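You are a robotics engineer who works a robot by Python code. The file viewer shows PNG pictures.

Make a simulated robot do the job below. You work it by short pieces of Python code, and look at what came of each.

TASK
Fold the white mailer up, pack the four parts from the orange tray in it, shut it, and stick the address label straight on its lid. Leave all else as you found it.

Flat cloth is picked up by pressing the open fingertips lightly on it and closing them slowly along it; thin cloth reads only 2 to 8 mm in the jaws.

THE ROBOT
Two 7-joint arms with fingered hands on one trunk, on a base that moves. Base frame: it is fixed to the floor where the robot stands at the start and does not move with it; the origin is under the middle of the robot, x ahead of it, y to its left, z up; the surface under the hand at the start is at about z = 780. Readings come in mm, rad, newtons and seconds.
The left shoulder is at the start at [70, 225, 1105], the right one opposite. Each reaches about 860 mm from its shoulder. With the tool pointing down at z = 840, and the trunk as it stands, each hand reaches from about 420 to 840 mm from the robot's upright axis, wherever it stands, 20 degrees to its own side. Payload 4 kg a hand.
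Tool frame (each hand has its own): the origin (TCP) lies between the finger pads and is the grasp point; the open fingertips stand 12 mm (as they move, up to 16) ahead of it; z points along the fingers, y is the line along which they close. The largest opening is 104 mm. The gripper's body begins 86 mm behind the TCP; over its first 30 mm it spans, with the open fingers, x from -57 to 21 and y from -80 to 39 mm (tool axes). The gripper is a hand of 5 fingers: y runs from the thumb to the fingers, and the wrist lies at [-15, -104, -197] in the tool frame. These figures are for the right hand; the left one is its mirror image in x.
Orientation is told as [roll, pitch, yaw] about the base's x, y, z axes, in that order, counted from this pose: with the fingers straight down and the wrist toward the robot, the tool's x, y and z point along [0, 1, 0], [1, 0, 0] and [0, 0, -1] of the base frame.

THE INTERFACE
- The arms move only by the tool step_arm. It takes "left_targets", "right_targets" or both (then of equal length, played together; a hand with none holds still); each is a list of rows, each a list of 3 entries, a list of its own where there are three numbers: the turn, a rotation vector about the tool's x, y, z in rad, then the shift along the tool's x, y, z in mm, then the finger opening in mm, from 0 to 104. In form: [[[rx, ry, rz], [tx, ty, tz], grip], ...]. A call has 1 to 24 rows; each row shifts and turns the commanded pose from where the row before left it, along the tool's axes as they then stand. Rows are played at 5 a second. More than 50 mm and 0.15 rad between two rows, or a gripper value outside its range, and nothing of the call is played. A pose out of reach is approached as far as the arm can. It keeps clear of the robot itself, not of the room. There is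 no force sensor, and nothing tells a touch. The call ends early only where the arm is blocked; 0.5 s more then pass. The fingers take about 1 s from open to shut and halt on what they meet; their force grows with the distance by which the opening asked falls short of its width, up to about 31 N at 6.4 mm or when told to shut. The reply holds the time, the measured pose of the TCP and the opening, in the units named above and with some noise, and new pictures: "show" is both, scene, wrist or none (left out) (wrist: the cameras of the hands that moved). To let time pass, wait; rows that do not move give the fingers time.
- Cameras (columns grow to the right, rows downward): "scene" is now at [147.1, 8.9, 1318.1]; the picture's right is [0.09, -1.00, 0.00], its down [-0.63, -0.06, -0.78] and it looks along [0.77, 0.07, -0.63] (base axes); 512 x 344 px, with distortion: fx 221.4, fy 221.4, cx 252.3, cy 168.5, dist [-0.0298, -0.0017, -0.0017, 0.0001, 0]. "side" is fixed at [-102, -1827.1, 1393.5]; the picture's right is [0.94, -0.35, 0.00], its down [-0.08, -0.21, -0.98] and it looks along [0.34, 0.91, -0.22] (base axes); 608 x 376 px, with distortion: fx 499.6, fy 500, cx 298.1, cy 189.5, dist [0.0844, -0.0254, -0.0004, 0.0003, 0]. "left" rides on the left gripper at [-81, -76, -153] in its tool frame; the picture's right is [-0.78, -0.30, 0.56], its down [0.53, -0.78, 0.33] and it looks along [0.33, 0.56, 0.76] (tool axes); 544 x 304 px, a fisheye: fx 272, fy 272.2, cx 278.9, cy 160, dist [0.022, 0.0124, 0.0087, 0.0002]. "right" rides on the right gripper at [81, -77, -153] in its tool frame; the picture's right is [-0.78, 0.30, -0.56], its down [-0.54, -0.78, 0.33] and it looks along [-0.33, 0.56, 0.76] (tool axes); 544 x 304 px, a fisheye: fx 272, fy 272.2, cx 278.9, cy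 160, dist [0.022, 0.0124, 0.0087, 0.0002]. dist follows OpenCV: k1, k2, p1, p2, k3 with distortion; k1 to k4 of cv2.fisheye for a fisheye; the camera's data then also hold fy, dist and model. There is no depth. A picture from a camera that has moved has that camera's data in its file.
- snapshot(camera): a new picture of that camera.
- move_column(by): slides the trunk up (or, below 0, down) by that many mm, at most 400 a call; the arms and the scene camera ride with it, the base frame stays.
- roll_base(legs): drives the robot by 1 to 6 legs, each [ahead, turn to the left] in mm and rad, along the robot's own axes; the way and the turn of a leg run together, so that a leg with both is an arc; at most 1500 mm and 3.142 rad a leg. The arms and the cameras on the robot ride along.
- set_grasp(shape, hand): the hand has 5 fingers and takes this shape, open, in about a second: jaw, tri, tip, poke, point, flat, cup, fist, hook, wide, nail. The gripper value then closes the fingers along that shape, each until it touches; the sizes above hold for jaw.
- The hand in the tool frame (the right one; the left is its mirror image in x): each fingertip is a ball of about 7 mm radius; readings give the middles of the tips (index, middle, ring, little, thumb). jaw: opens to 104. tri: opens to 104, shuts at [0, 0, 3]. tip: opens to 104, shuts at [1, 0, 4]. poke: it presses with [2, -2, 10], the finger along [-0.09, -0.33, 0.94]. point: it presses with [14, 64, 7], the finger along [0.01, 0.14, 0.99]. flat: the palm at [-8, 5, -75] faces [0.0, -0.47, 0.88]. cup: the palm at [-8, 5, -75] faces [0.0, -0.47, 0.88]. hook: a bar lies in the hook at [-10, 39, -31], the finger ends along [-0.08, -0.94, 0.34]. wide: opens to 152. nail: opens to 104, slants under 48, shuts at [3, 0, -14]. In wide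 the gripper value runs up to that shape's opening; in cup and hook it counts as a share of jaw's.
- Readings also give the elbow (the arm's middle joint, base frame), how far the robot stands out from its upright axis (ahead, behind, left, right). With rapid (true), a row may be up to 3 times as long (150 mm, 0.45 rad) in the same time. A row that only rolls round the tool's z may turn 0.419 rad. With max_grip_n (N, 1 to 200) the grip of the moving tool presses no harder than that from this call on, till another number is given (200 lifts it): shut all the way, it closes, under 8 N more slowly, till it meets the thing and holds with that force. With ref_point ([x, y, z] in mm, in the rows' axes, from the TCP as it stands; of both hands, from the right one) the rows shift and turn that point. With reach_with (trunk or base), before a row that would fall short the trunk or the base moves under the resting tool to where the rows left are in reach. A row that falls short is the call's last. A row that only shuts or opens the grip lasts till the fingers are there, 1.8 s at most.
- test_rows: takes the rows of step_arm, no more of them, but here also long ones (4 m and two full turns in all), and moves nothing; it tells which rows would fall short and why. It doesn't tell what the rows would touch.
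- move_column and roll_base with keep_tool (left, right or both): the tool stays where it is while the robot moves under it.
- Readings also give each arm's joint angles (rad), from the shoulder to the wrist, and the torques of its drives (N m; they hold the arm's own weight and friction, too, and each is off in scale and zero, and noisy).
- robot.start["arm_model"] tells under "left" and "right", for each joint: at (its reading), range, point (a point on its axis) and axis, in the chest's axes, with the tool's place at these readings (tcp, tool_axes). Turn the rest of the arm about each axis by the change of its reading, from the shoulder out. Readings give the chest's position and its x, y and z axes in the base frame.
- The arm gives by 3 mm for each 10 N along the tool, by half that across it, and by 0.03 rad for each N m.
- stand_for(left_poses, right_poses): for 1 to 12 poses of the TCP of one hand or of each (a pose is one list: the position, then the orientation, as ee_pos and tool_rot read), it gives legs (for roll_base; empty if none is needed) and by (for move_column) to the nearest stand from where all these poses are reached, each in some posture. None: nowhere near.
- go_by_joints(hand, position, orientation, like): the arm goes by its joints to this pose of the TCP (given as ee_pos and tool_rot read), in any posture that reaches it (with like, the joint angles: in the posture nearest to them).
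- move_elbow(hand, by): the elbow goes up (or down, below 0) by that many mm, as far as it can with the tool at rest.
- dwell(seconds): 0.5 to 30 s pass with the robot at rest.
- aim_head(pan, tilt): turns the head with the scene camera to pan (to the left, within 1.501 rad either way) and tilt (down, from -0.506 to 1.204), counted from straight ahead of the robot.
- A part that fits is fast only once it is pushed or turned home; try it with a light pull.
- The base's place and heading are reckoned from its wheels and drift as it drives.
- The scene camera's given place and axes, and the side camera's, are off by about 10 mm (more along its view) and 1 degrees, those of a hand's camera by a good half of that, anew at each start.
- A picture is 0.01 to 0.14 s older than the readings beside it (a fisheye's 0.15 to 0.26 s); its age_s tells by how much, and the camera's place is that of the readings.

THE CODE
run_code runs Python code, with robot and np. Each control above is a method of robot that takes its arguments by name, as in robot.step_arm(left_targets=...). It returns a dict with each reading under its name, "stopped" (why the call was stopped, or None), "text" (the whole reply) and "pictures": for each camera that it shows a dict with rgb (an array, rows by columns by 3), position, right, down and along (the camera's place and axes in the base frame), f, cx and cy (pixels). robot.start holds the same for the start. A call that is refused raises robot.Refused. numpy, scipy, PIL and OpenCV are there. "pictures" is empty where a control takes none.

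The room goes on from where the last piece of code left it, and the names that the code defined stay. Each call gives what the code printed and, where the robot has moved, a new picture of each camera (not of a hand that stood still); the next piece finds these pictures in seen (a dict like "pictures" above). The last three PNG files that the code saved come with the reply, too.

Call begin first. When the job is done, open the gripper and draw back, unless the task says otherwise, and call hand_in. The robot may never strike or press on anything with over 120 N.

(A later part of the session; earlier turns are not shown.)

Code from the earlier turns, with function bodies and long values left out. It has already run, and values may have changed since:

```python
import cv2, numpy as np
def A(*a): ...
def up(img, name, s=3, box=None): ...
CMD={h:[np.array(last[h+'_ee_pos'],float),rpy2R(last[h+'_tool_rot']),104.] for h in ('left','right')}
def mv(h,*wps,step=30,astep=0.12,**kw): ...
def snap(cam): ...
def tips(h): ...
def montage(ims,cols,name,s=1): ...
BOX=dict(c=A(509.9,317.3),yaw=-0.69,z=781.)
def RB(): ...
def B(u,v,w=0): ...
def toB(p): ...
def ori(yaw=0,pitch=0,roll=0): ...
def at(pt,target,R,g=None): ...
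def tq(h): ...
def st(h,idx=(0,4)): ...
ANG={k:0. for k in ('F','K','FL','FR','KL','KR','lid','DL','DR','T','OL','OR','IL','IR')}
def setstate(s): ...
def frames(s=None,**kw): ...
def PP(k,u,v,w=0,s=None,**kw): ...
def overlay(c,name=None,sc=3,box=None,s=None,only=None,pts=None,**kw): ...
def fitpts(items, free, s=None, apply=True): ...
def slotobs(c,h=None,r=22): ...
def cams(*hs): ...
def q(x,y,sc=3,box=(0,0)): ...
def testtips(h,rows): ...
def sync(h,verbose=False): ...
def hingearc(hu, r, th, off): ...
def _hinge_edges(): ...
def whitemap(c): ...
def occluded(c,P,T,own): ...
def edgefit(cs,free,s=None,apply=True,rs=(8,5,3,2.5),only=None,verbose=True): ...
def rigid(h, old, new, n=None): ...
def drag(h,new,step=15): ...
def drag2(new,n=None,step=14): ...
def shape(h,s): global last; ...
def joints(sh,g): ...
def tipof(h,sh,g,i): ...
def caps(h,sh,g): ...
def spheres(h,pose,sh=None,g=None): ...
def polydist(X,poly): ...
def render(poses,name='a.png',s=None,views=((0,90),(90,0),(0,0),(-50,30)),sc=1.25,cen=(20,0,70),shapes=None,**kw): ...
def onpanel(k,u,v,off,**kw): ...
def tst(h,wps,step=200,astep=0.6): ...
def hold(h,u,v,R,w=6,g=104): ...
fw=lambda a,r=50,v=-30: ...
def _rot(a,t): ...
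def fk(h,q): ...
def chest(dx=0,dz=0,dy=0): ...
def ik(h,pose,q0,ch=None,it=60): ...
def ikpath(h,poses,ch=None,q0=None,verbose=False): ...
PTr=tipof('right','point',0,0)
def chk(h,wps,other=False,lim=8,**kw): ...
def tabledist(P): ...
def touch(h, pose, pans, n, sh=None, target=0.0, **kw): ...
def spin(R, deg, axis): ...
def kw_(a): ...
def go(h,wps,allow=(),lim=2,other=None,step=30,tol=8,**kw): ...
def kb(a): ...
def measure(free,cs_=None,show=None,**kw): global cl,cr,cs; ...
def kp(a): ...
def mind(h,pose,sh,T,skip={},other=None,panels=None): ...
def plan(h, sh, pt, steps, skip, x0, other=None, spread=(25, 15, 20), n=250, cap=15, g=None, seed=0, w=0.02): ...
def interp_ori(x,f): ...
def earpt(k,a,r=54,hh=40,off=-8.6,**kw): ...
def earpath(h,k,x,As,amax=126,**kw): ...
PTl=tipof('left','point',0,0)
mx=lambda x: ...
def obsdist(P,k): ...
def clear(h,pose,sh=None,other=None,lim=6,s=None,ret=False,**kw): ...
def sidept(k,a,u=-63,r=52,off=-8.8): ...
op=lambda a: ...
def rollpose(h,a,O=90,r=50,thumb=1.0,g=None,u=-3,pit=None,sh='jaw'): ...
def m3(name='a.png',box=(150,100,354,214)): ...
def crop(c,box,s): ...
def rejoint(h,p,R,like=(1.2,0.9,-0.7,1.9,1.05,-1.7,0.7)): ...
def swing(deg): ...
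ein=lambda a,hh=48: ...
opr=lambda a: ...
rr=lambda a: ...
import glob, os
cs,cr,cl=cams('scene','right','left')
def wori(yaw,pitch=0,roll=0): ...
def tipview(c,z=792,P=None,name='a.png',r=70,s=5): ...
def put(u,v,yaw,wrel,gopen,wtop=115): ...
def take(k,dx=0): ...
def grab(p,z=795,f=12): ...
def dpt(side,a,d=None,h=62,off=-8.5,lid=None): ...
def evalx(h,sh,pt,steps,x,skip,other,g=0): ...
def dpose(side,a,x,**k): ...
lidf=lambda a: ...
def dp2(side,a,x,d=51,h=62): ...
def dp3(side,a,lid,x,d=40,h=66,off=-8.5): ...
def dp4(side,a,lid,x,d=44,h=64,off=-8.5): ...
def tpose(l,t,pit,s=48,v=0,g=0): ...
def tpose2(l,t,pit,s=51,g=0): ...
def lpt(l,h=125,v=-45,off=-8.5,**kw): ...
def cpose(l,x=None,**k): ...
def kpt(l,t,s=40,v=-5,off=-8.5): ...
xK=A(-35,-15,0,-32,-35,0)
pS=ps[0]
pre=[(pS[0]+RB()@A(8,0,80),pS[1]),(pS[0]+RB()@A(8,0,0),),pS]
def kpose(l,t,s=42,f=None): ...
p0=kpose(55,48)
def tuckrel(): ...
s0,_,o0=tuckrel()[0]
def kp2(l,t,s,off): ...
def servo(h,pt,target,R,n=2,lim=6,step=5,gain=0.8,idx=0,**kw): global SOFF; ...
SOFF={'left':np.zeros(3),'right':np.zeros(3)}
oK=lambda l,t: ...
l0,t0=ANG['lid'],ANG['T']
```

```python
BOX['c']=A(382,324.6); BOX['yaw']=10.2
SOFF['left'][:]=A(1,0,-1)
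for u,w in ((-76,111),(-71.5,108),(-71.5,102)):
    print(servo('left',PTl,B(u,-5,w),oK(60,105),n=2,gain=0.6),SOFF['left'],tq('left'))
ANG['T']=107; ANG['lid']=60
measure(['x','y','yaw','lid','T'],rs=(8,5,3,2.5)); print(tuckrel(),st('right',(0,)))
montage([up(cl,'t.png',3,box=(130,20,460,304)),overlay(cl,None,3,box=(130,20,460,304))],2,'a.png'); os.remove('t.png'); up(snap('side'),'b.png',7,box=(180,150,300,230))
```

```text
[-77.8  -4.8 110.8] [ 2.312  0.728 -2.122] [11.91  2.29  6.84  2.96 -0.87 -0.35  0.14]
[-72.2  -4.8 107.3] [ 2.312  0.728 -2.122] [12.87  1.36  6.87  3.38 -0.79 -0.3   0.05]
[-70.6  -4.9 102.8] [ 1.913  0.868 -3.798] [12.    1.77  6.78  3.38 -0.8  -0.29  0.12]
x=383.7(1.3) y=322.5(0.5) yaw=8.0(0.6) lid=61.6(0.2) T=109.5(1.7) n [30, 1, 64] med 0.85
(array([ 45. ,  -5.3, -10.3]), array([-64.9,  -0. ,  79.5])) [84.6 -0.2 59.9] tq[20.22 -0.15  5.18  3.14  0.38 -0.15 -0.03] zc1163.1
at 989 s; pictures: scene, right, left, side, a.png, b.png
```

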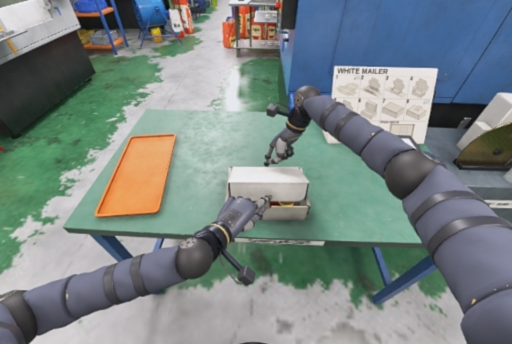

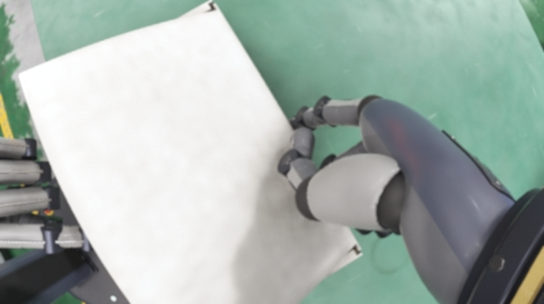

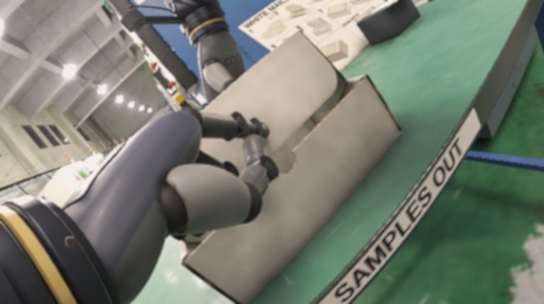

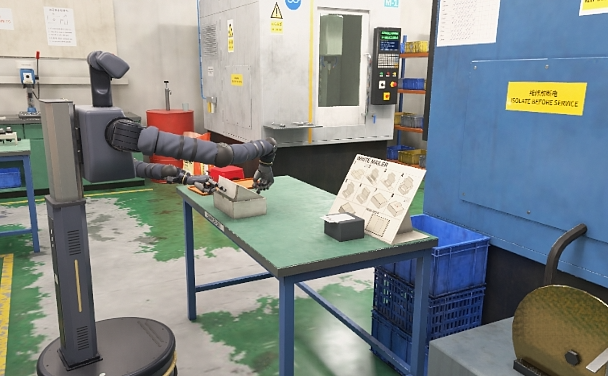

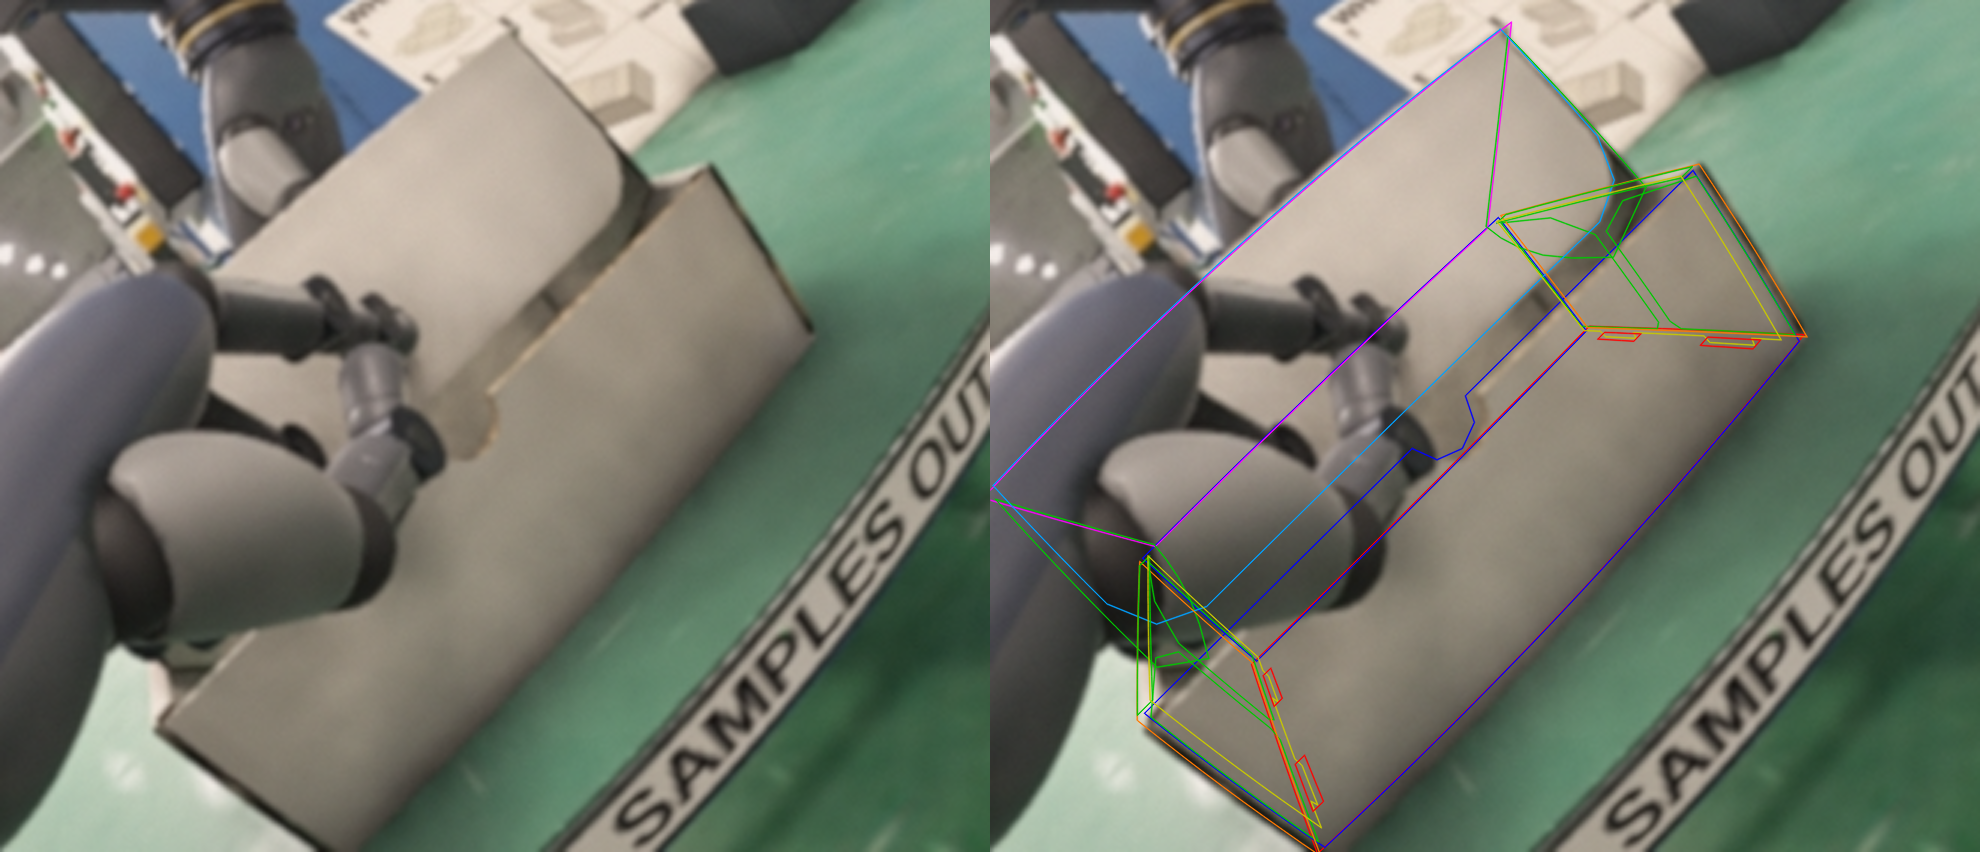

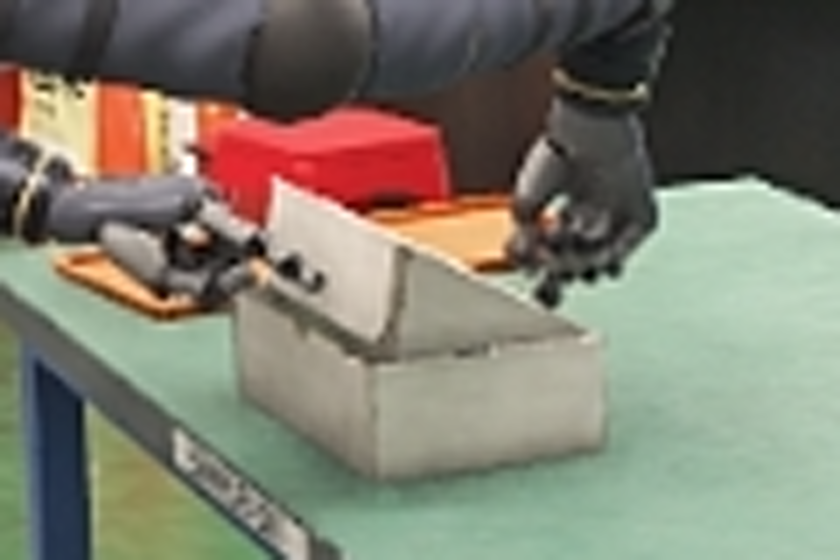

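```python
BOX['c']=A(382,324.6); BOX['yaw']=10.2
print(clear('left',at(PTl,B(-74,-3,84),oK(60,105),0),lid=68,T=108,lim=8))
for u,w in ((-71.5,96),(-72.5,90),(-73.5,85)):
    print(servo('left',PTl,B(u,-3,w),oK(60,105),n=1,gain=0.6),SOFF['left'],tq('left'))
ANG['T']=108; ANG['lid']=67
measure(['lid','T'],rs=(8,5,3,2.5)); print(tuckrel(),st('right',(0,)))
montage([up(cl,'t.png',3,box=(130,20,460,304)),overlay(cl,None,3,box=(130,20,460,304))],2,'a.png'); os.remove('t.png'); up(snap('side'),'b.png',7,box=(180,150,300,230))
```

```text
F:i3/4.9/in T:i3/1.1/out
[-69.2  -1.4  96.7] [ 0.722 -0.313 -4.188] [11.68  1.74  6.58  4.58 -0.68 -0.07  0.06]
[-73.5  -0.2  85.4] [ 1.623 -1.879 -1.421] [12.17  1.65  6.24  4.61 -0.6   0.04  0.01]
[-73.4  -2.5  85.2] [ 1.623 -1.879 -1.421] [11.35  0.19  6.4   4.84 -0.72  0.17  0.08]
lid=66.2(0.4) T=104.3(1.3) n [20, 1, 60] med 1.0
(array([51.5, -2.5, -5.2]), array([-70.8,  -0. ,  69.1])) [85.5 -5.6 60.6] tq[20.    0.3   5.21  3.4   0.39 -0.07 -0.02] zc1161.6
at 992 s; pictures: scene, left, side, a.png, b.png
```

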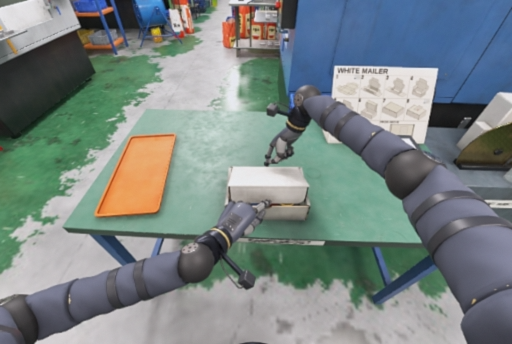

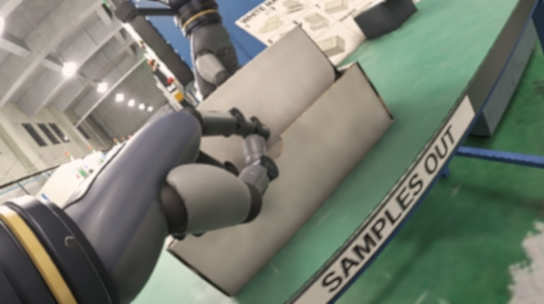

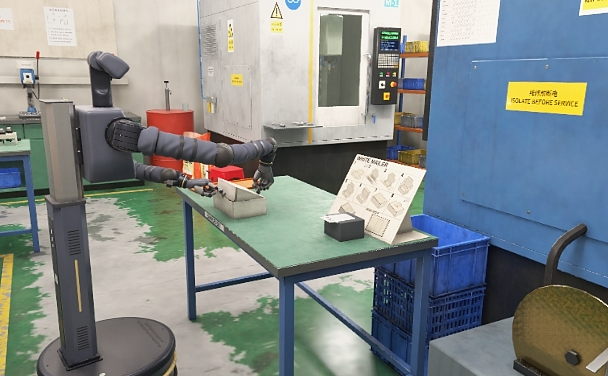

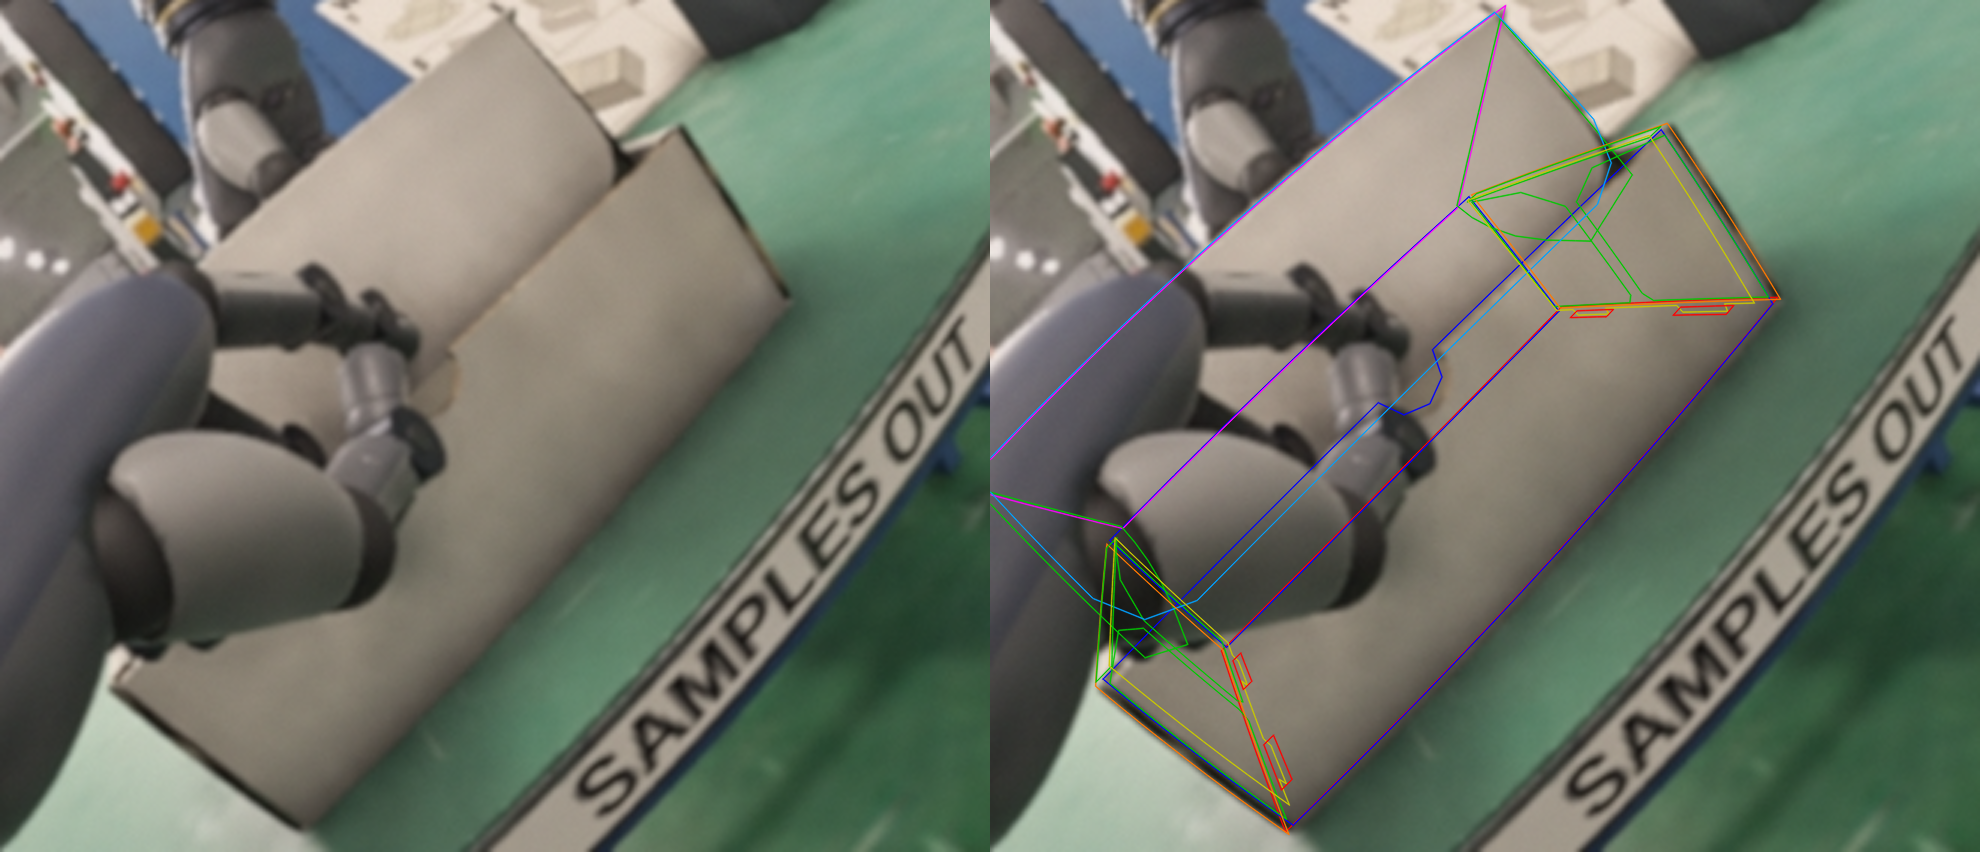

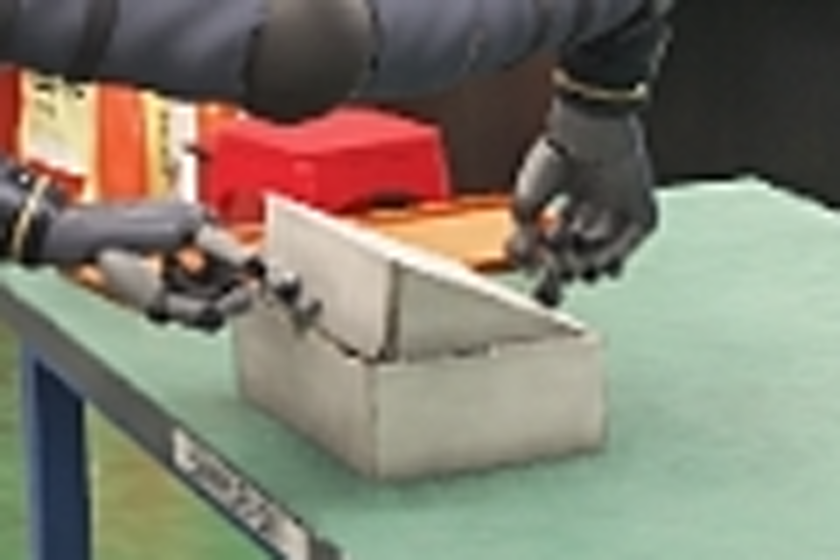

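```python
print(servo('left',PTl,B(-73.5,0,79),oK(60,105),n=2,gain=0.6),SOFF['left'],tq('left'))
ANG['T']=105; ANG['lid']=68
measure(['lid'],rs=(5,3,2.5)); print(tuckrel())
im1=up(cl,'t.png',3,box=(130,20,460,304))
Rp=ori(50,2,10)
wps=[(pS[0]+RB()@A(6,0,0),),(pS[0]+RB()@A(6,0,70),),at(PTr,lpt(ANG['lid']-14,h=110,v=-20)[0],Rp,0)]
print(chk('right',wps[1:],other=None))
mv('right',wps[0],step=6); go('right',wps[1:],step=25,lim=1)
measure(['x','y','yaw','lid'],rs=(5,3,2.5),apply=False)
montage([im1,up(cl,'t.png',3,box=(130,20,460,304))],2,'a.png'); os.remove('t.png'); up(snap('side'),'b.png',7,box=(180,150,300,230))
```

```text
[-71.8   0.9  77.1] [ 0.461 -1.711 -1.216] [11.9   1.06  7.04  4.05 -0.84  0.04  0.21]
lid=68.1(1.8) n [21, 1, 53] med 0.75
(array([54.2,  0.9, -3.6]), array([-69.8,  -0. ,  64. ]))
K:i3/1.2/out lid:i3/1.5/out
r: p[444.1 288.  871.7] err[-0.2 -0.3 -0.2] aerr[-0.1 -0.1  0.1] g95.8
r: p[358.3 243.3 927.8] err[-1.7  0.9  0.9] aerr[ 0.2 -0.4 -0. ] g95.8
x=382.3(0.3) y=326.8(0.4) yaw=9.8(0.2) lid=77.1(3.4) n [22, 29, 43] med 0.45
at 998 s; pictures: scene, right, left, side, a.png, b.png
```

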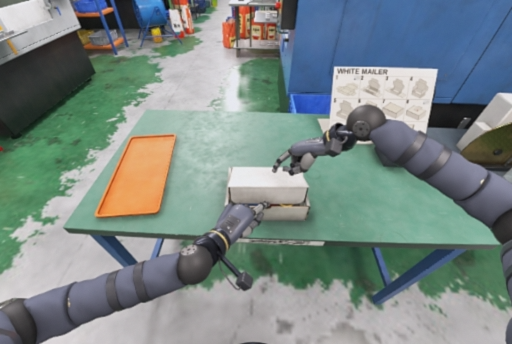

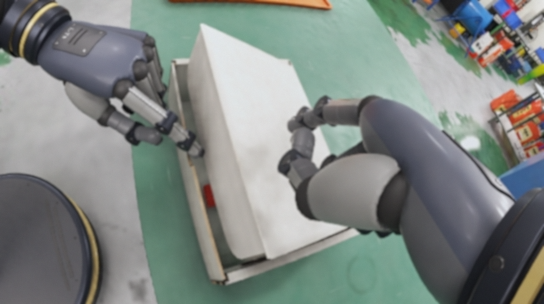

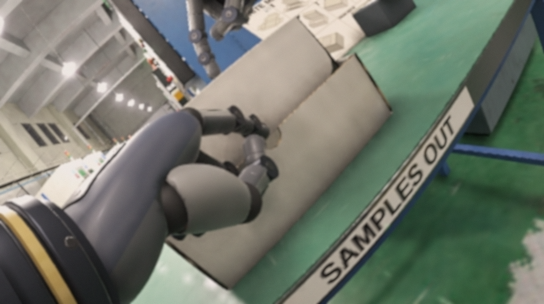

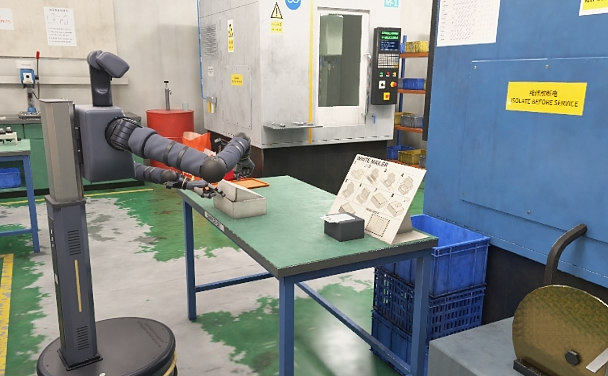

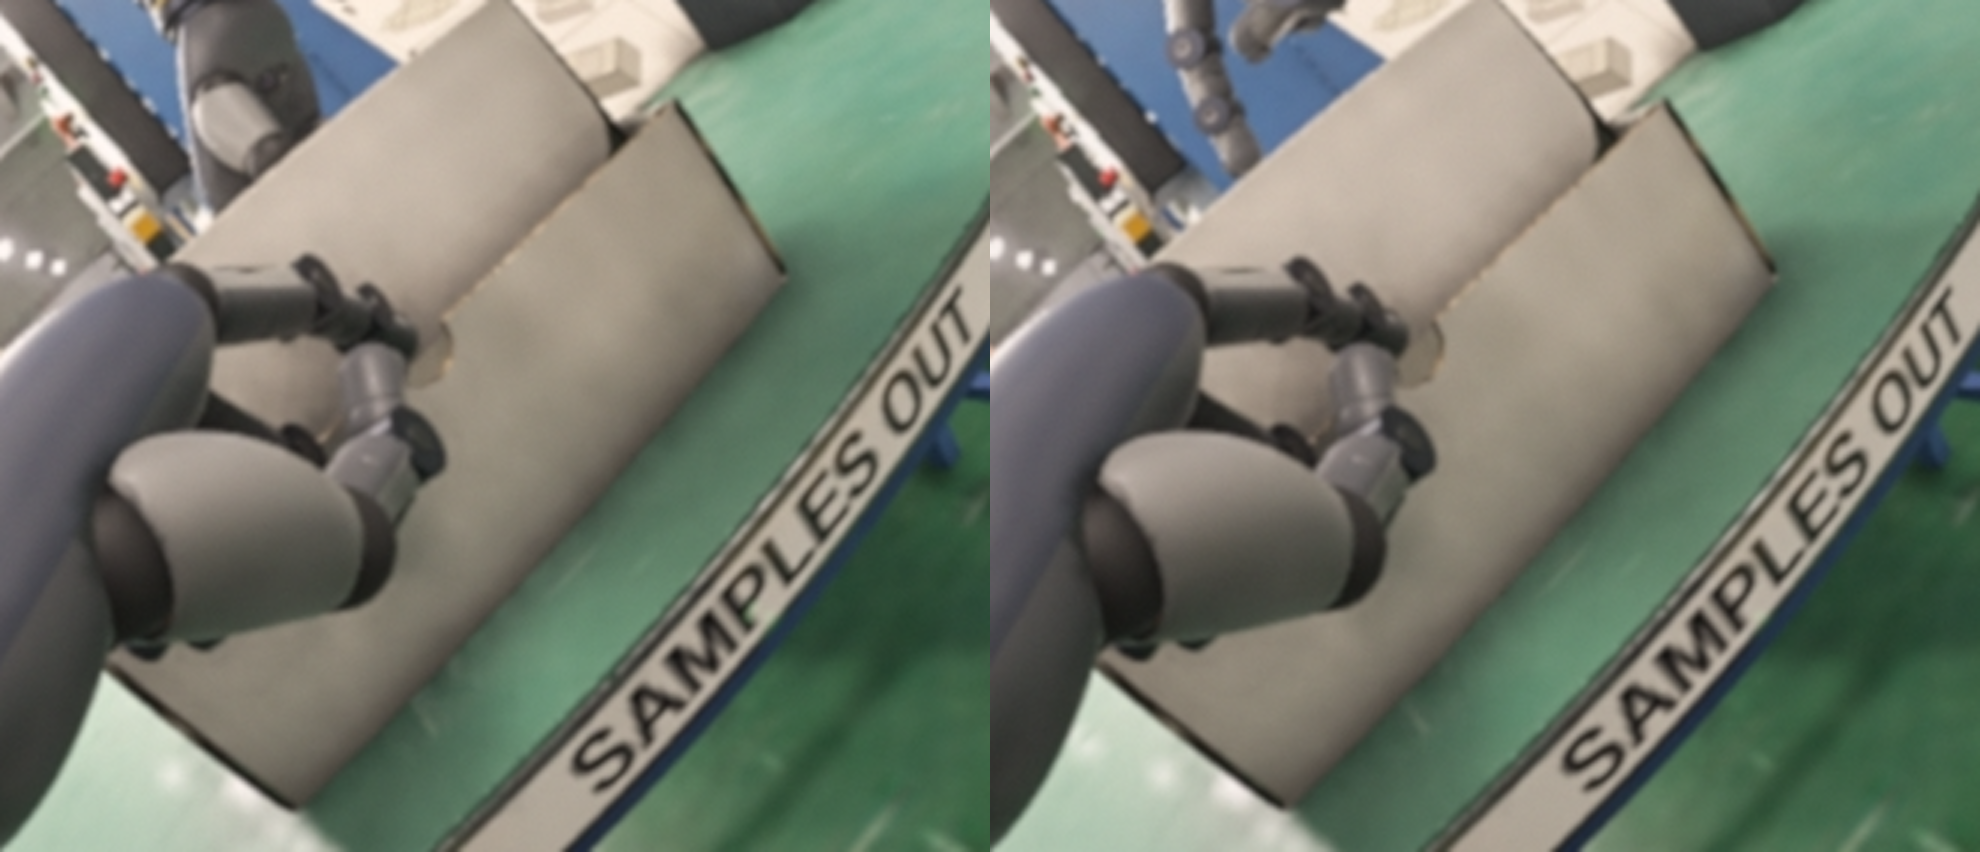

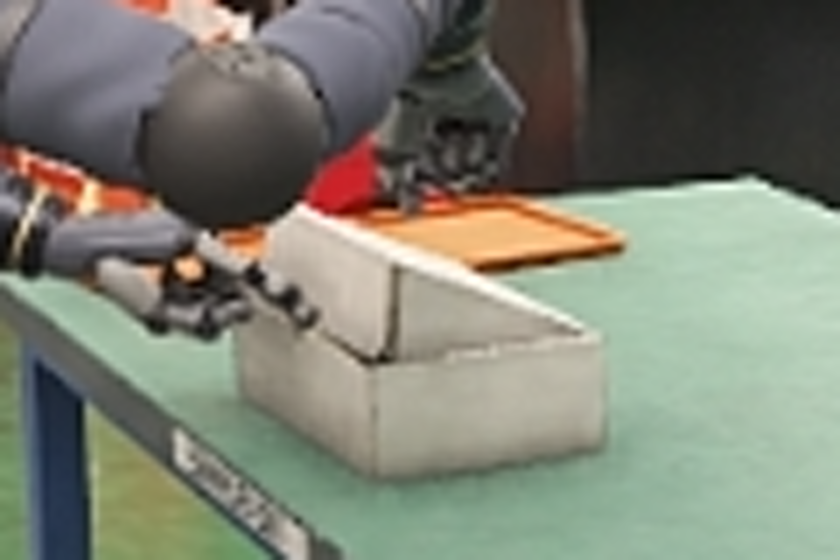

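```python
def ppose(l,h=110,v=-20): return at(PTr,lpt(l,h=h,v=v)[0],interp_ori(A(50,2,10,50,-5,0),np.clip((l-66)/24,0,1)),0)
for l in (66,70,73,76):
    mv('right',ppose(l),step=6,verbose=False); print(l,st('right',(0,)),st('left',(0,)))
ANG['lid']=75; ANG['T']=103
p=CMD['left'][0]; mv('left',(p+RB()@A(-10,0,4),),(p+RB()@A(-30,5,15),),step=6)
measure(['lid','T'],rs=(6,4,2.5),apply=False)
m3('a.png',box=(150,110,370,260)); up(snap('side'),'b.png',7,box=(180,150,300,230))
```

```text
66 [-18.5 -19.6 127. ] tq[13.09  4.42  7.17  3.25  0.08  0.79  0.03] zc1165.2 [-73.1   0.6  78.6] tq[11.89  0.88  6.12  5.03 -0.68  0.08  0.05] zc1165.2
70 [-22.8 -20.3 121.6] tq[11.76  4.29  6.69  2.83  0.08  0.49 -0.03] zc1164.1 [-72.7   1.2  77.1] tq[12.47  1.02  6.97  5.74 -0.92  0.24  0.1 ] zc1164.1
73 [-23.6 -19.2 116.4] tq[11.46  4.44  6.19  2.62  0.    0.39 -0.02] zc1164.1 [-71.7   0.4  79.1] tq[12.53  1.19  7.18  5.43 -1.01  0.38  0.13] zc1164.1
76 [-26.4 -19.4 110.4] tq[10.59  4.98  5.72  3.23  0.    0.23  0.02] zc1164.1 [-72.8   0.9  78.7] tq[13.16  0.34  6.98  4.95 -0.89  0.29  0.1 ] zc1164.1
l: p[238.7 343.4 837.8] err[ 0.2  0.1 -0.2] aerr[ 0.  -0.  -0.1] g0.0
lid=66.9(0.3) T=98.5(0.7) n [15, 40, 69] med 1.0
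at 1004 s; pictures: scene, right, left, side, a.png, b.png
```

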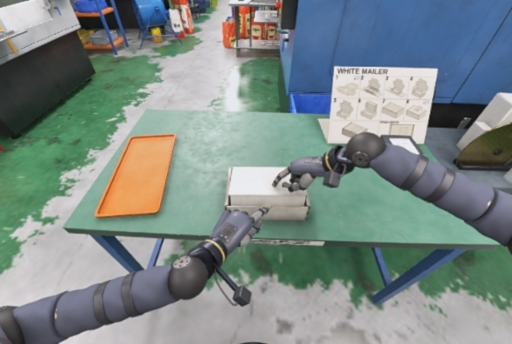

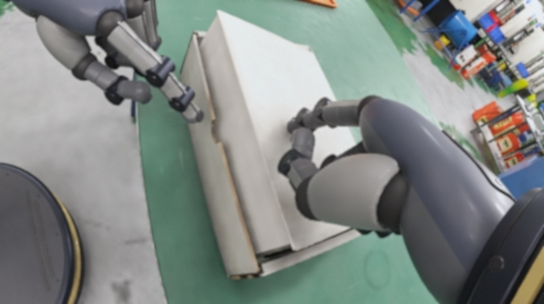

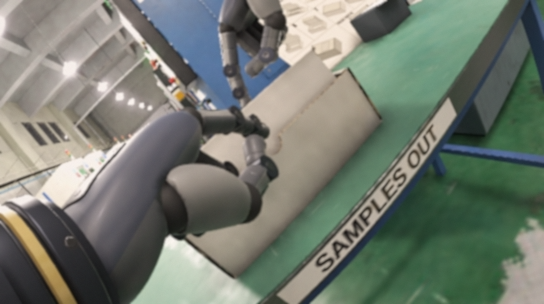

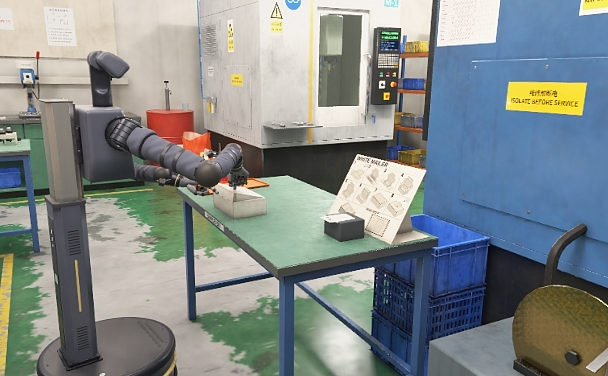

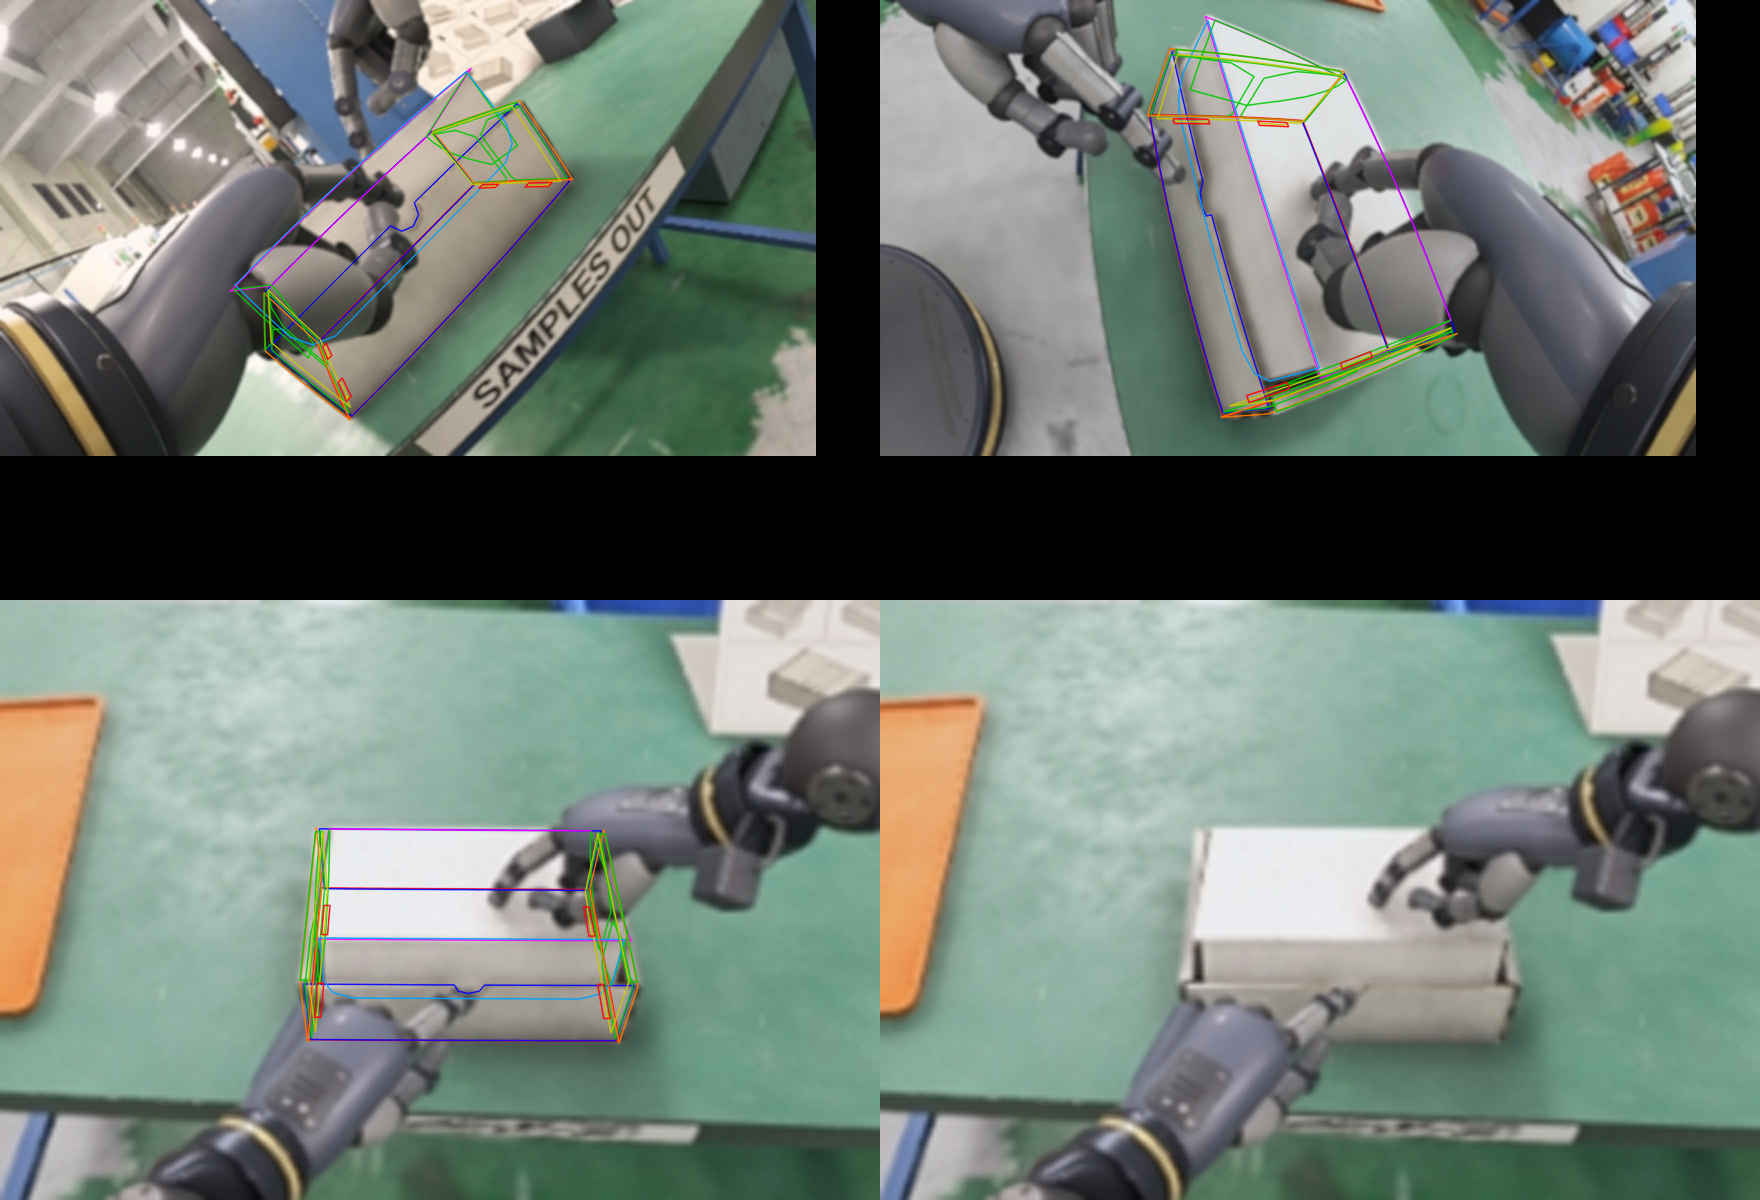

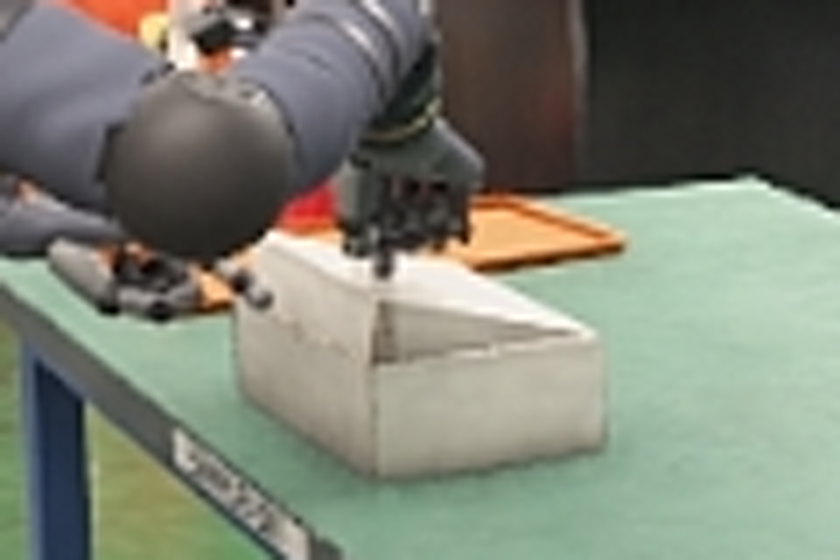

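```python
for l in (80,84,87,89,91):
    mv('right',ppose(l),step=6,verbose=False); print(l,st('right',(0,)),np.round(toB(lpt(l,h=110,v=-20)[0]),1))
ANG['lid']=90; ANG['T']=91
cs,cr,cl=cams('scene','right','left')
montage([up(cl,'t.png',3,box=(130,20,460,304)),up(cr,'t.png',3,box=(100,0,430,304))],2,'a.png'); os.remove('t.png'); up(snap('side'),'b.png',7,box=(180,150,300,230))
```

```text
80 [-30.  -19.8 102.4] tq[11.35  5.13  6.58  3.02 -0.03  0.59 -0.01] zc1164.0 [-30.4 -20.  102.5]
84 [-30.1 -20.1  97.7] tq[11.35  5.28  6.63  3.3  -0.12  0.68  0.05] zc1163.9 [-32. -20.  95.]
87 [-31.2 -20.6  89.5] tq[10.98  5.62  6.39  3.54 -0.14  0.59 -0.01] zc1163.9 [-32.9 -20.   89.2]
89 [-32.8 -20.   86.6] tq[11.49  5.62  6.79  3.56 -0.13  0.49  0.05] zc1163.9 [-33.3 -20.   85.4]
91 [-32.5 -22.3  81.3] tq[10.73  5.55  6.83  3.66 -0.02  0.64  0.03] zc1163.9 [-33.6 -20.   81.6]
at 1008 s; pictures: scene, right, side, a.png, b.png
```

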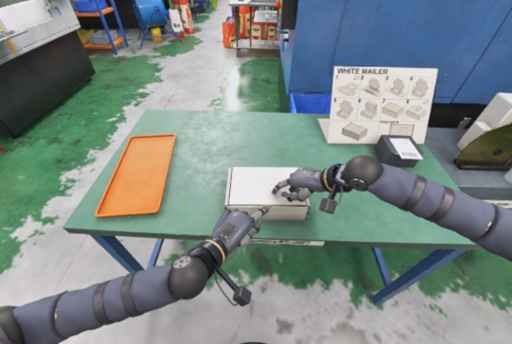

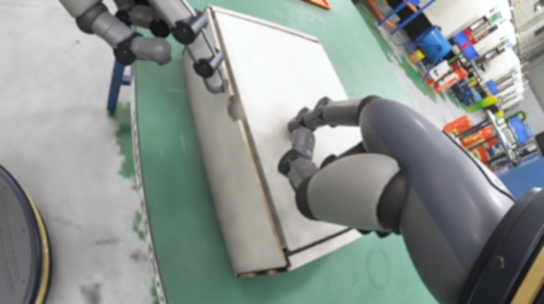

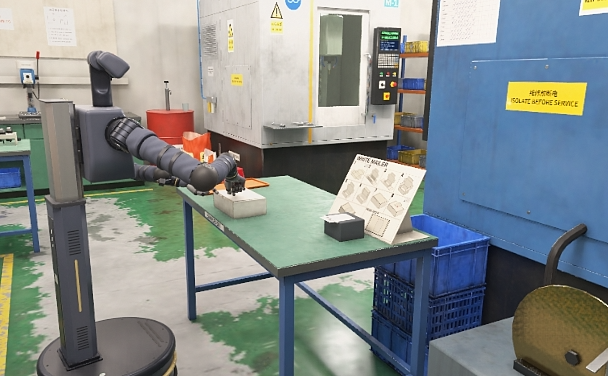

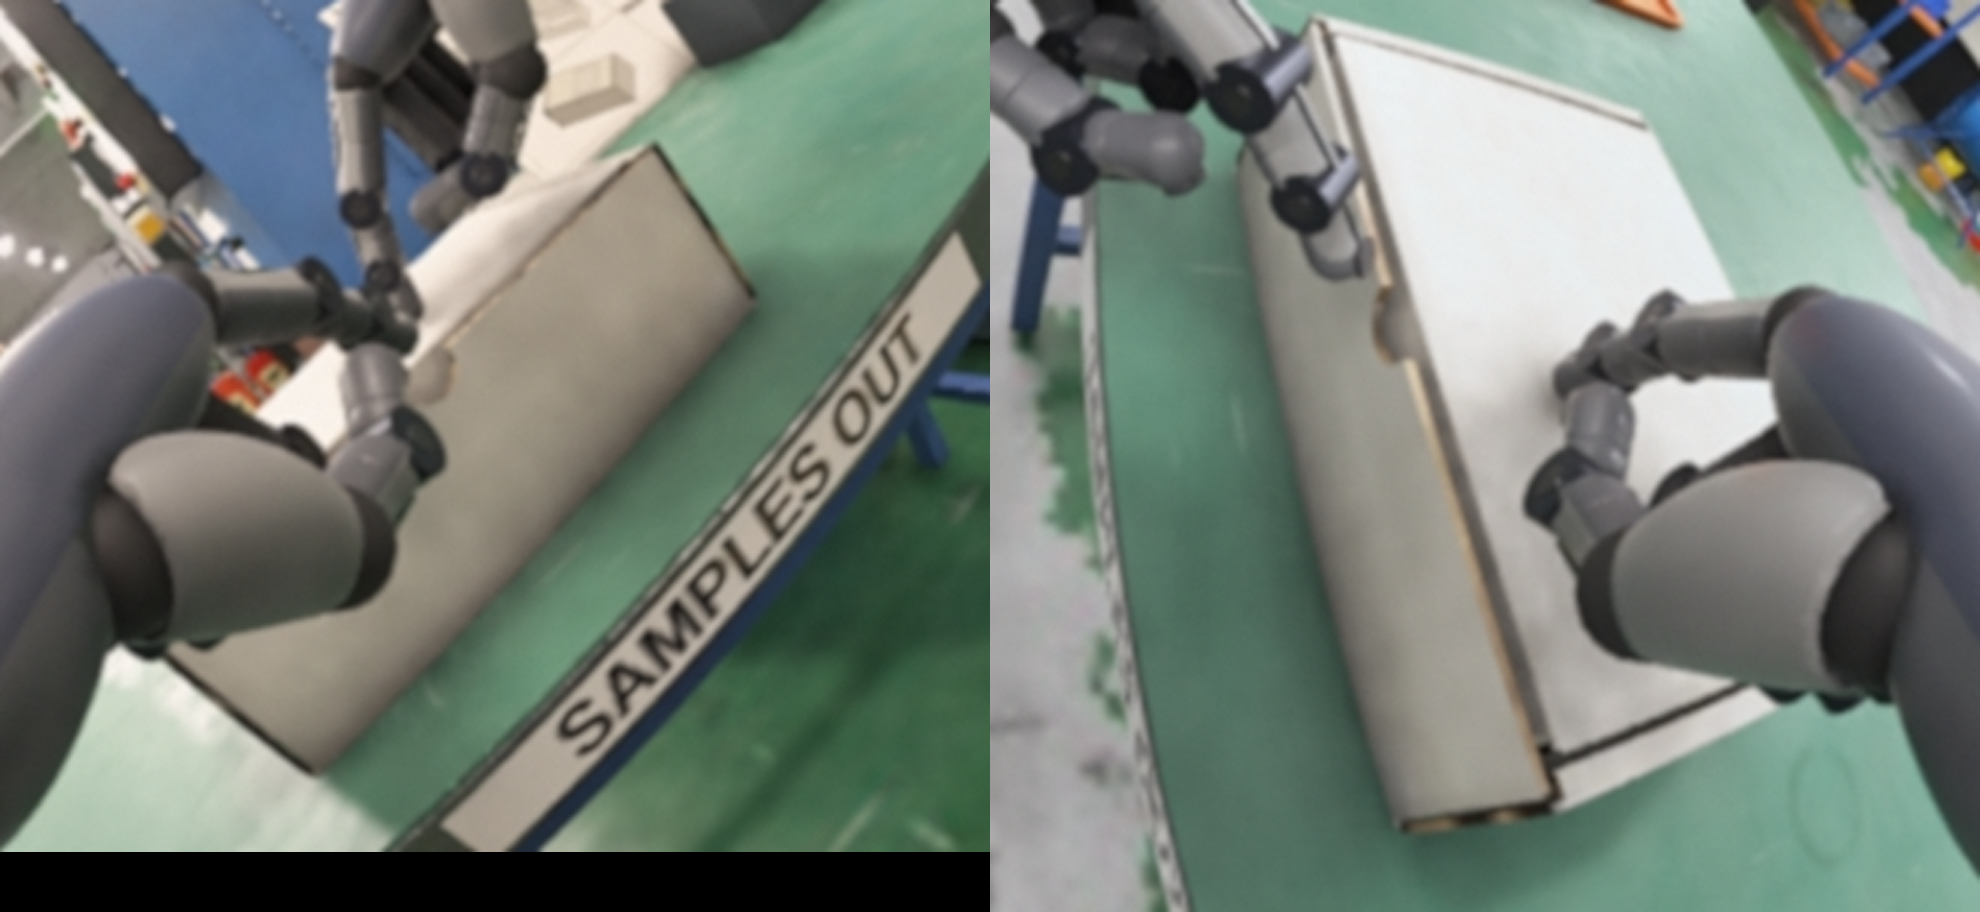

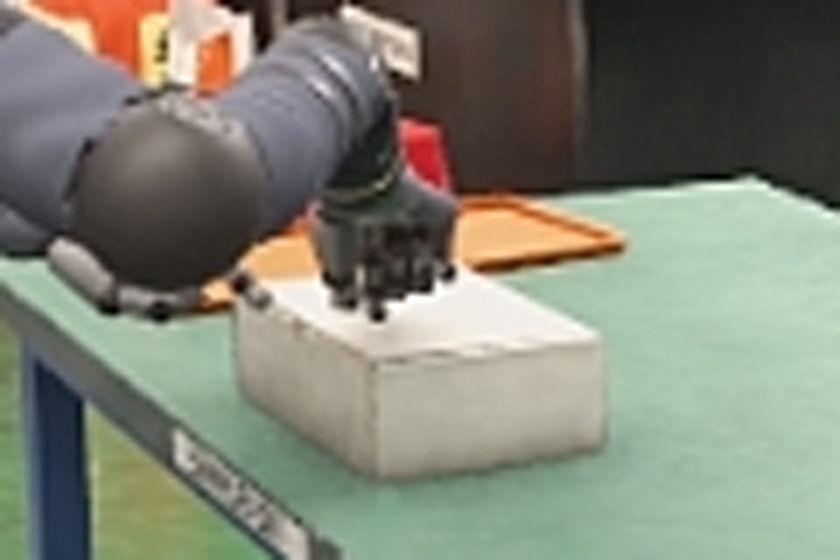

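```python
for l in (92,93,94):
    mv('right',ppose(l),step=4,verbose=False); tg=toB(lpt(l,h=110,v=-20)[0]); print(l,st('right',(0,)),np.round(tg,1))
    if toB(tips('right')[0])[2]-tg[2]>3.2: break
cl0=cams('left')[0]
mv('right',(CMD['right'][0]+A(0,0,14),),step=5,verbose=False); mv('right',(CMD['right'][0]+RB()@A(0,-60,70),),step=25)
robot.dwell(seconds=2)
cs,cr,cl=cams('scene','right','left')
montage([up(cl0,'t.png',3,box=(130,20,460,304)),up(cl,'t.png',3,box=(130,20,460,304))],2,'a.png'); os.remove('t.png'); up(snap('side'),'b.png',7,box=(180,150,300,230)); overlay(cr,'c.png',3);
```

```text
92 [-33.6 -20.7  79.9] tq[10.58  4.71  6.44  3.35 -0.11  0.69  0.02] zc1164.0 [-33.7 -20.   79.7]
93 [-33.7 -19.7  76.8] tq[10.71  4.54  6.43  3.52 -0.11  0.77  0.04] zc1163.9 [-33.8 -20.   77.7]
94 [-33.1 -20.7  78. ] tq[10.4   4.81  6.22  3.17 -0.14  0.69  0.03] zc1164.7 [-33.8 -20.   75.8]
r: p[342.8 179.1 935.9] err[-2.4  0.3  0.5] aerr[0.1 0.1 0.1] g96.1
at 1015 s; pictures: scene, right, side, a.png, b.png, c.png
```

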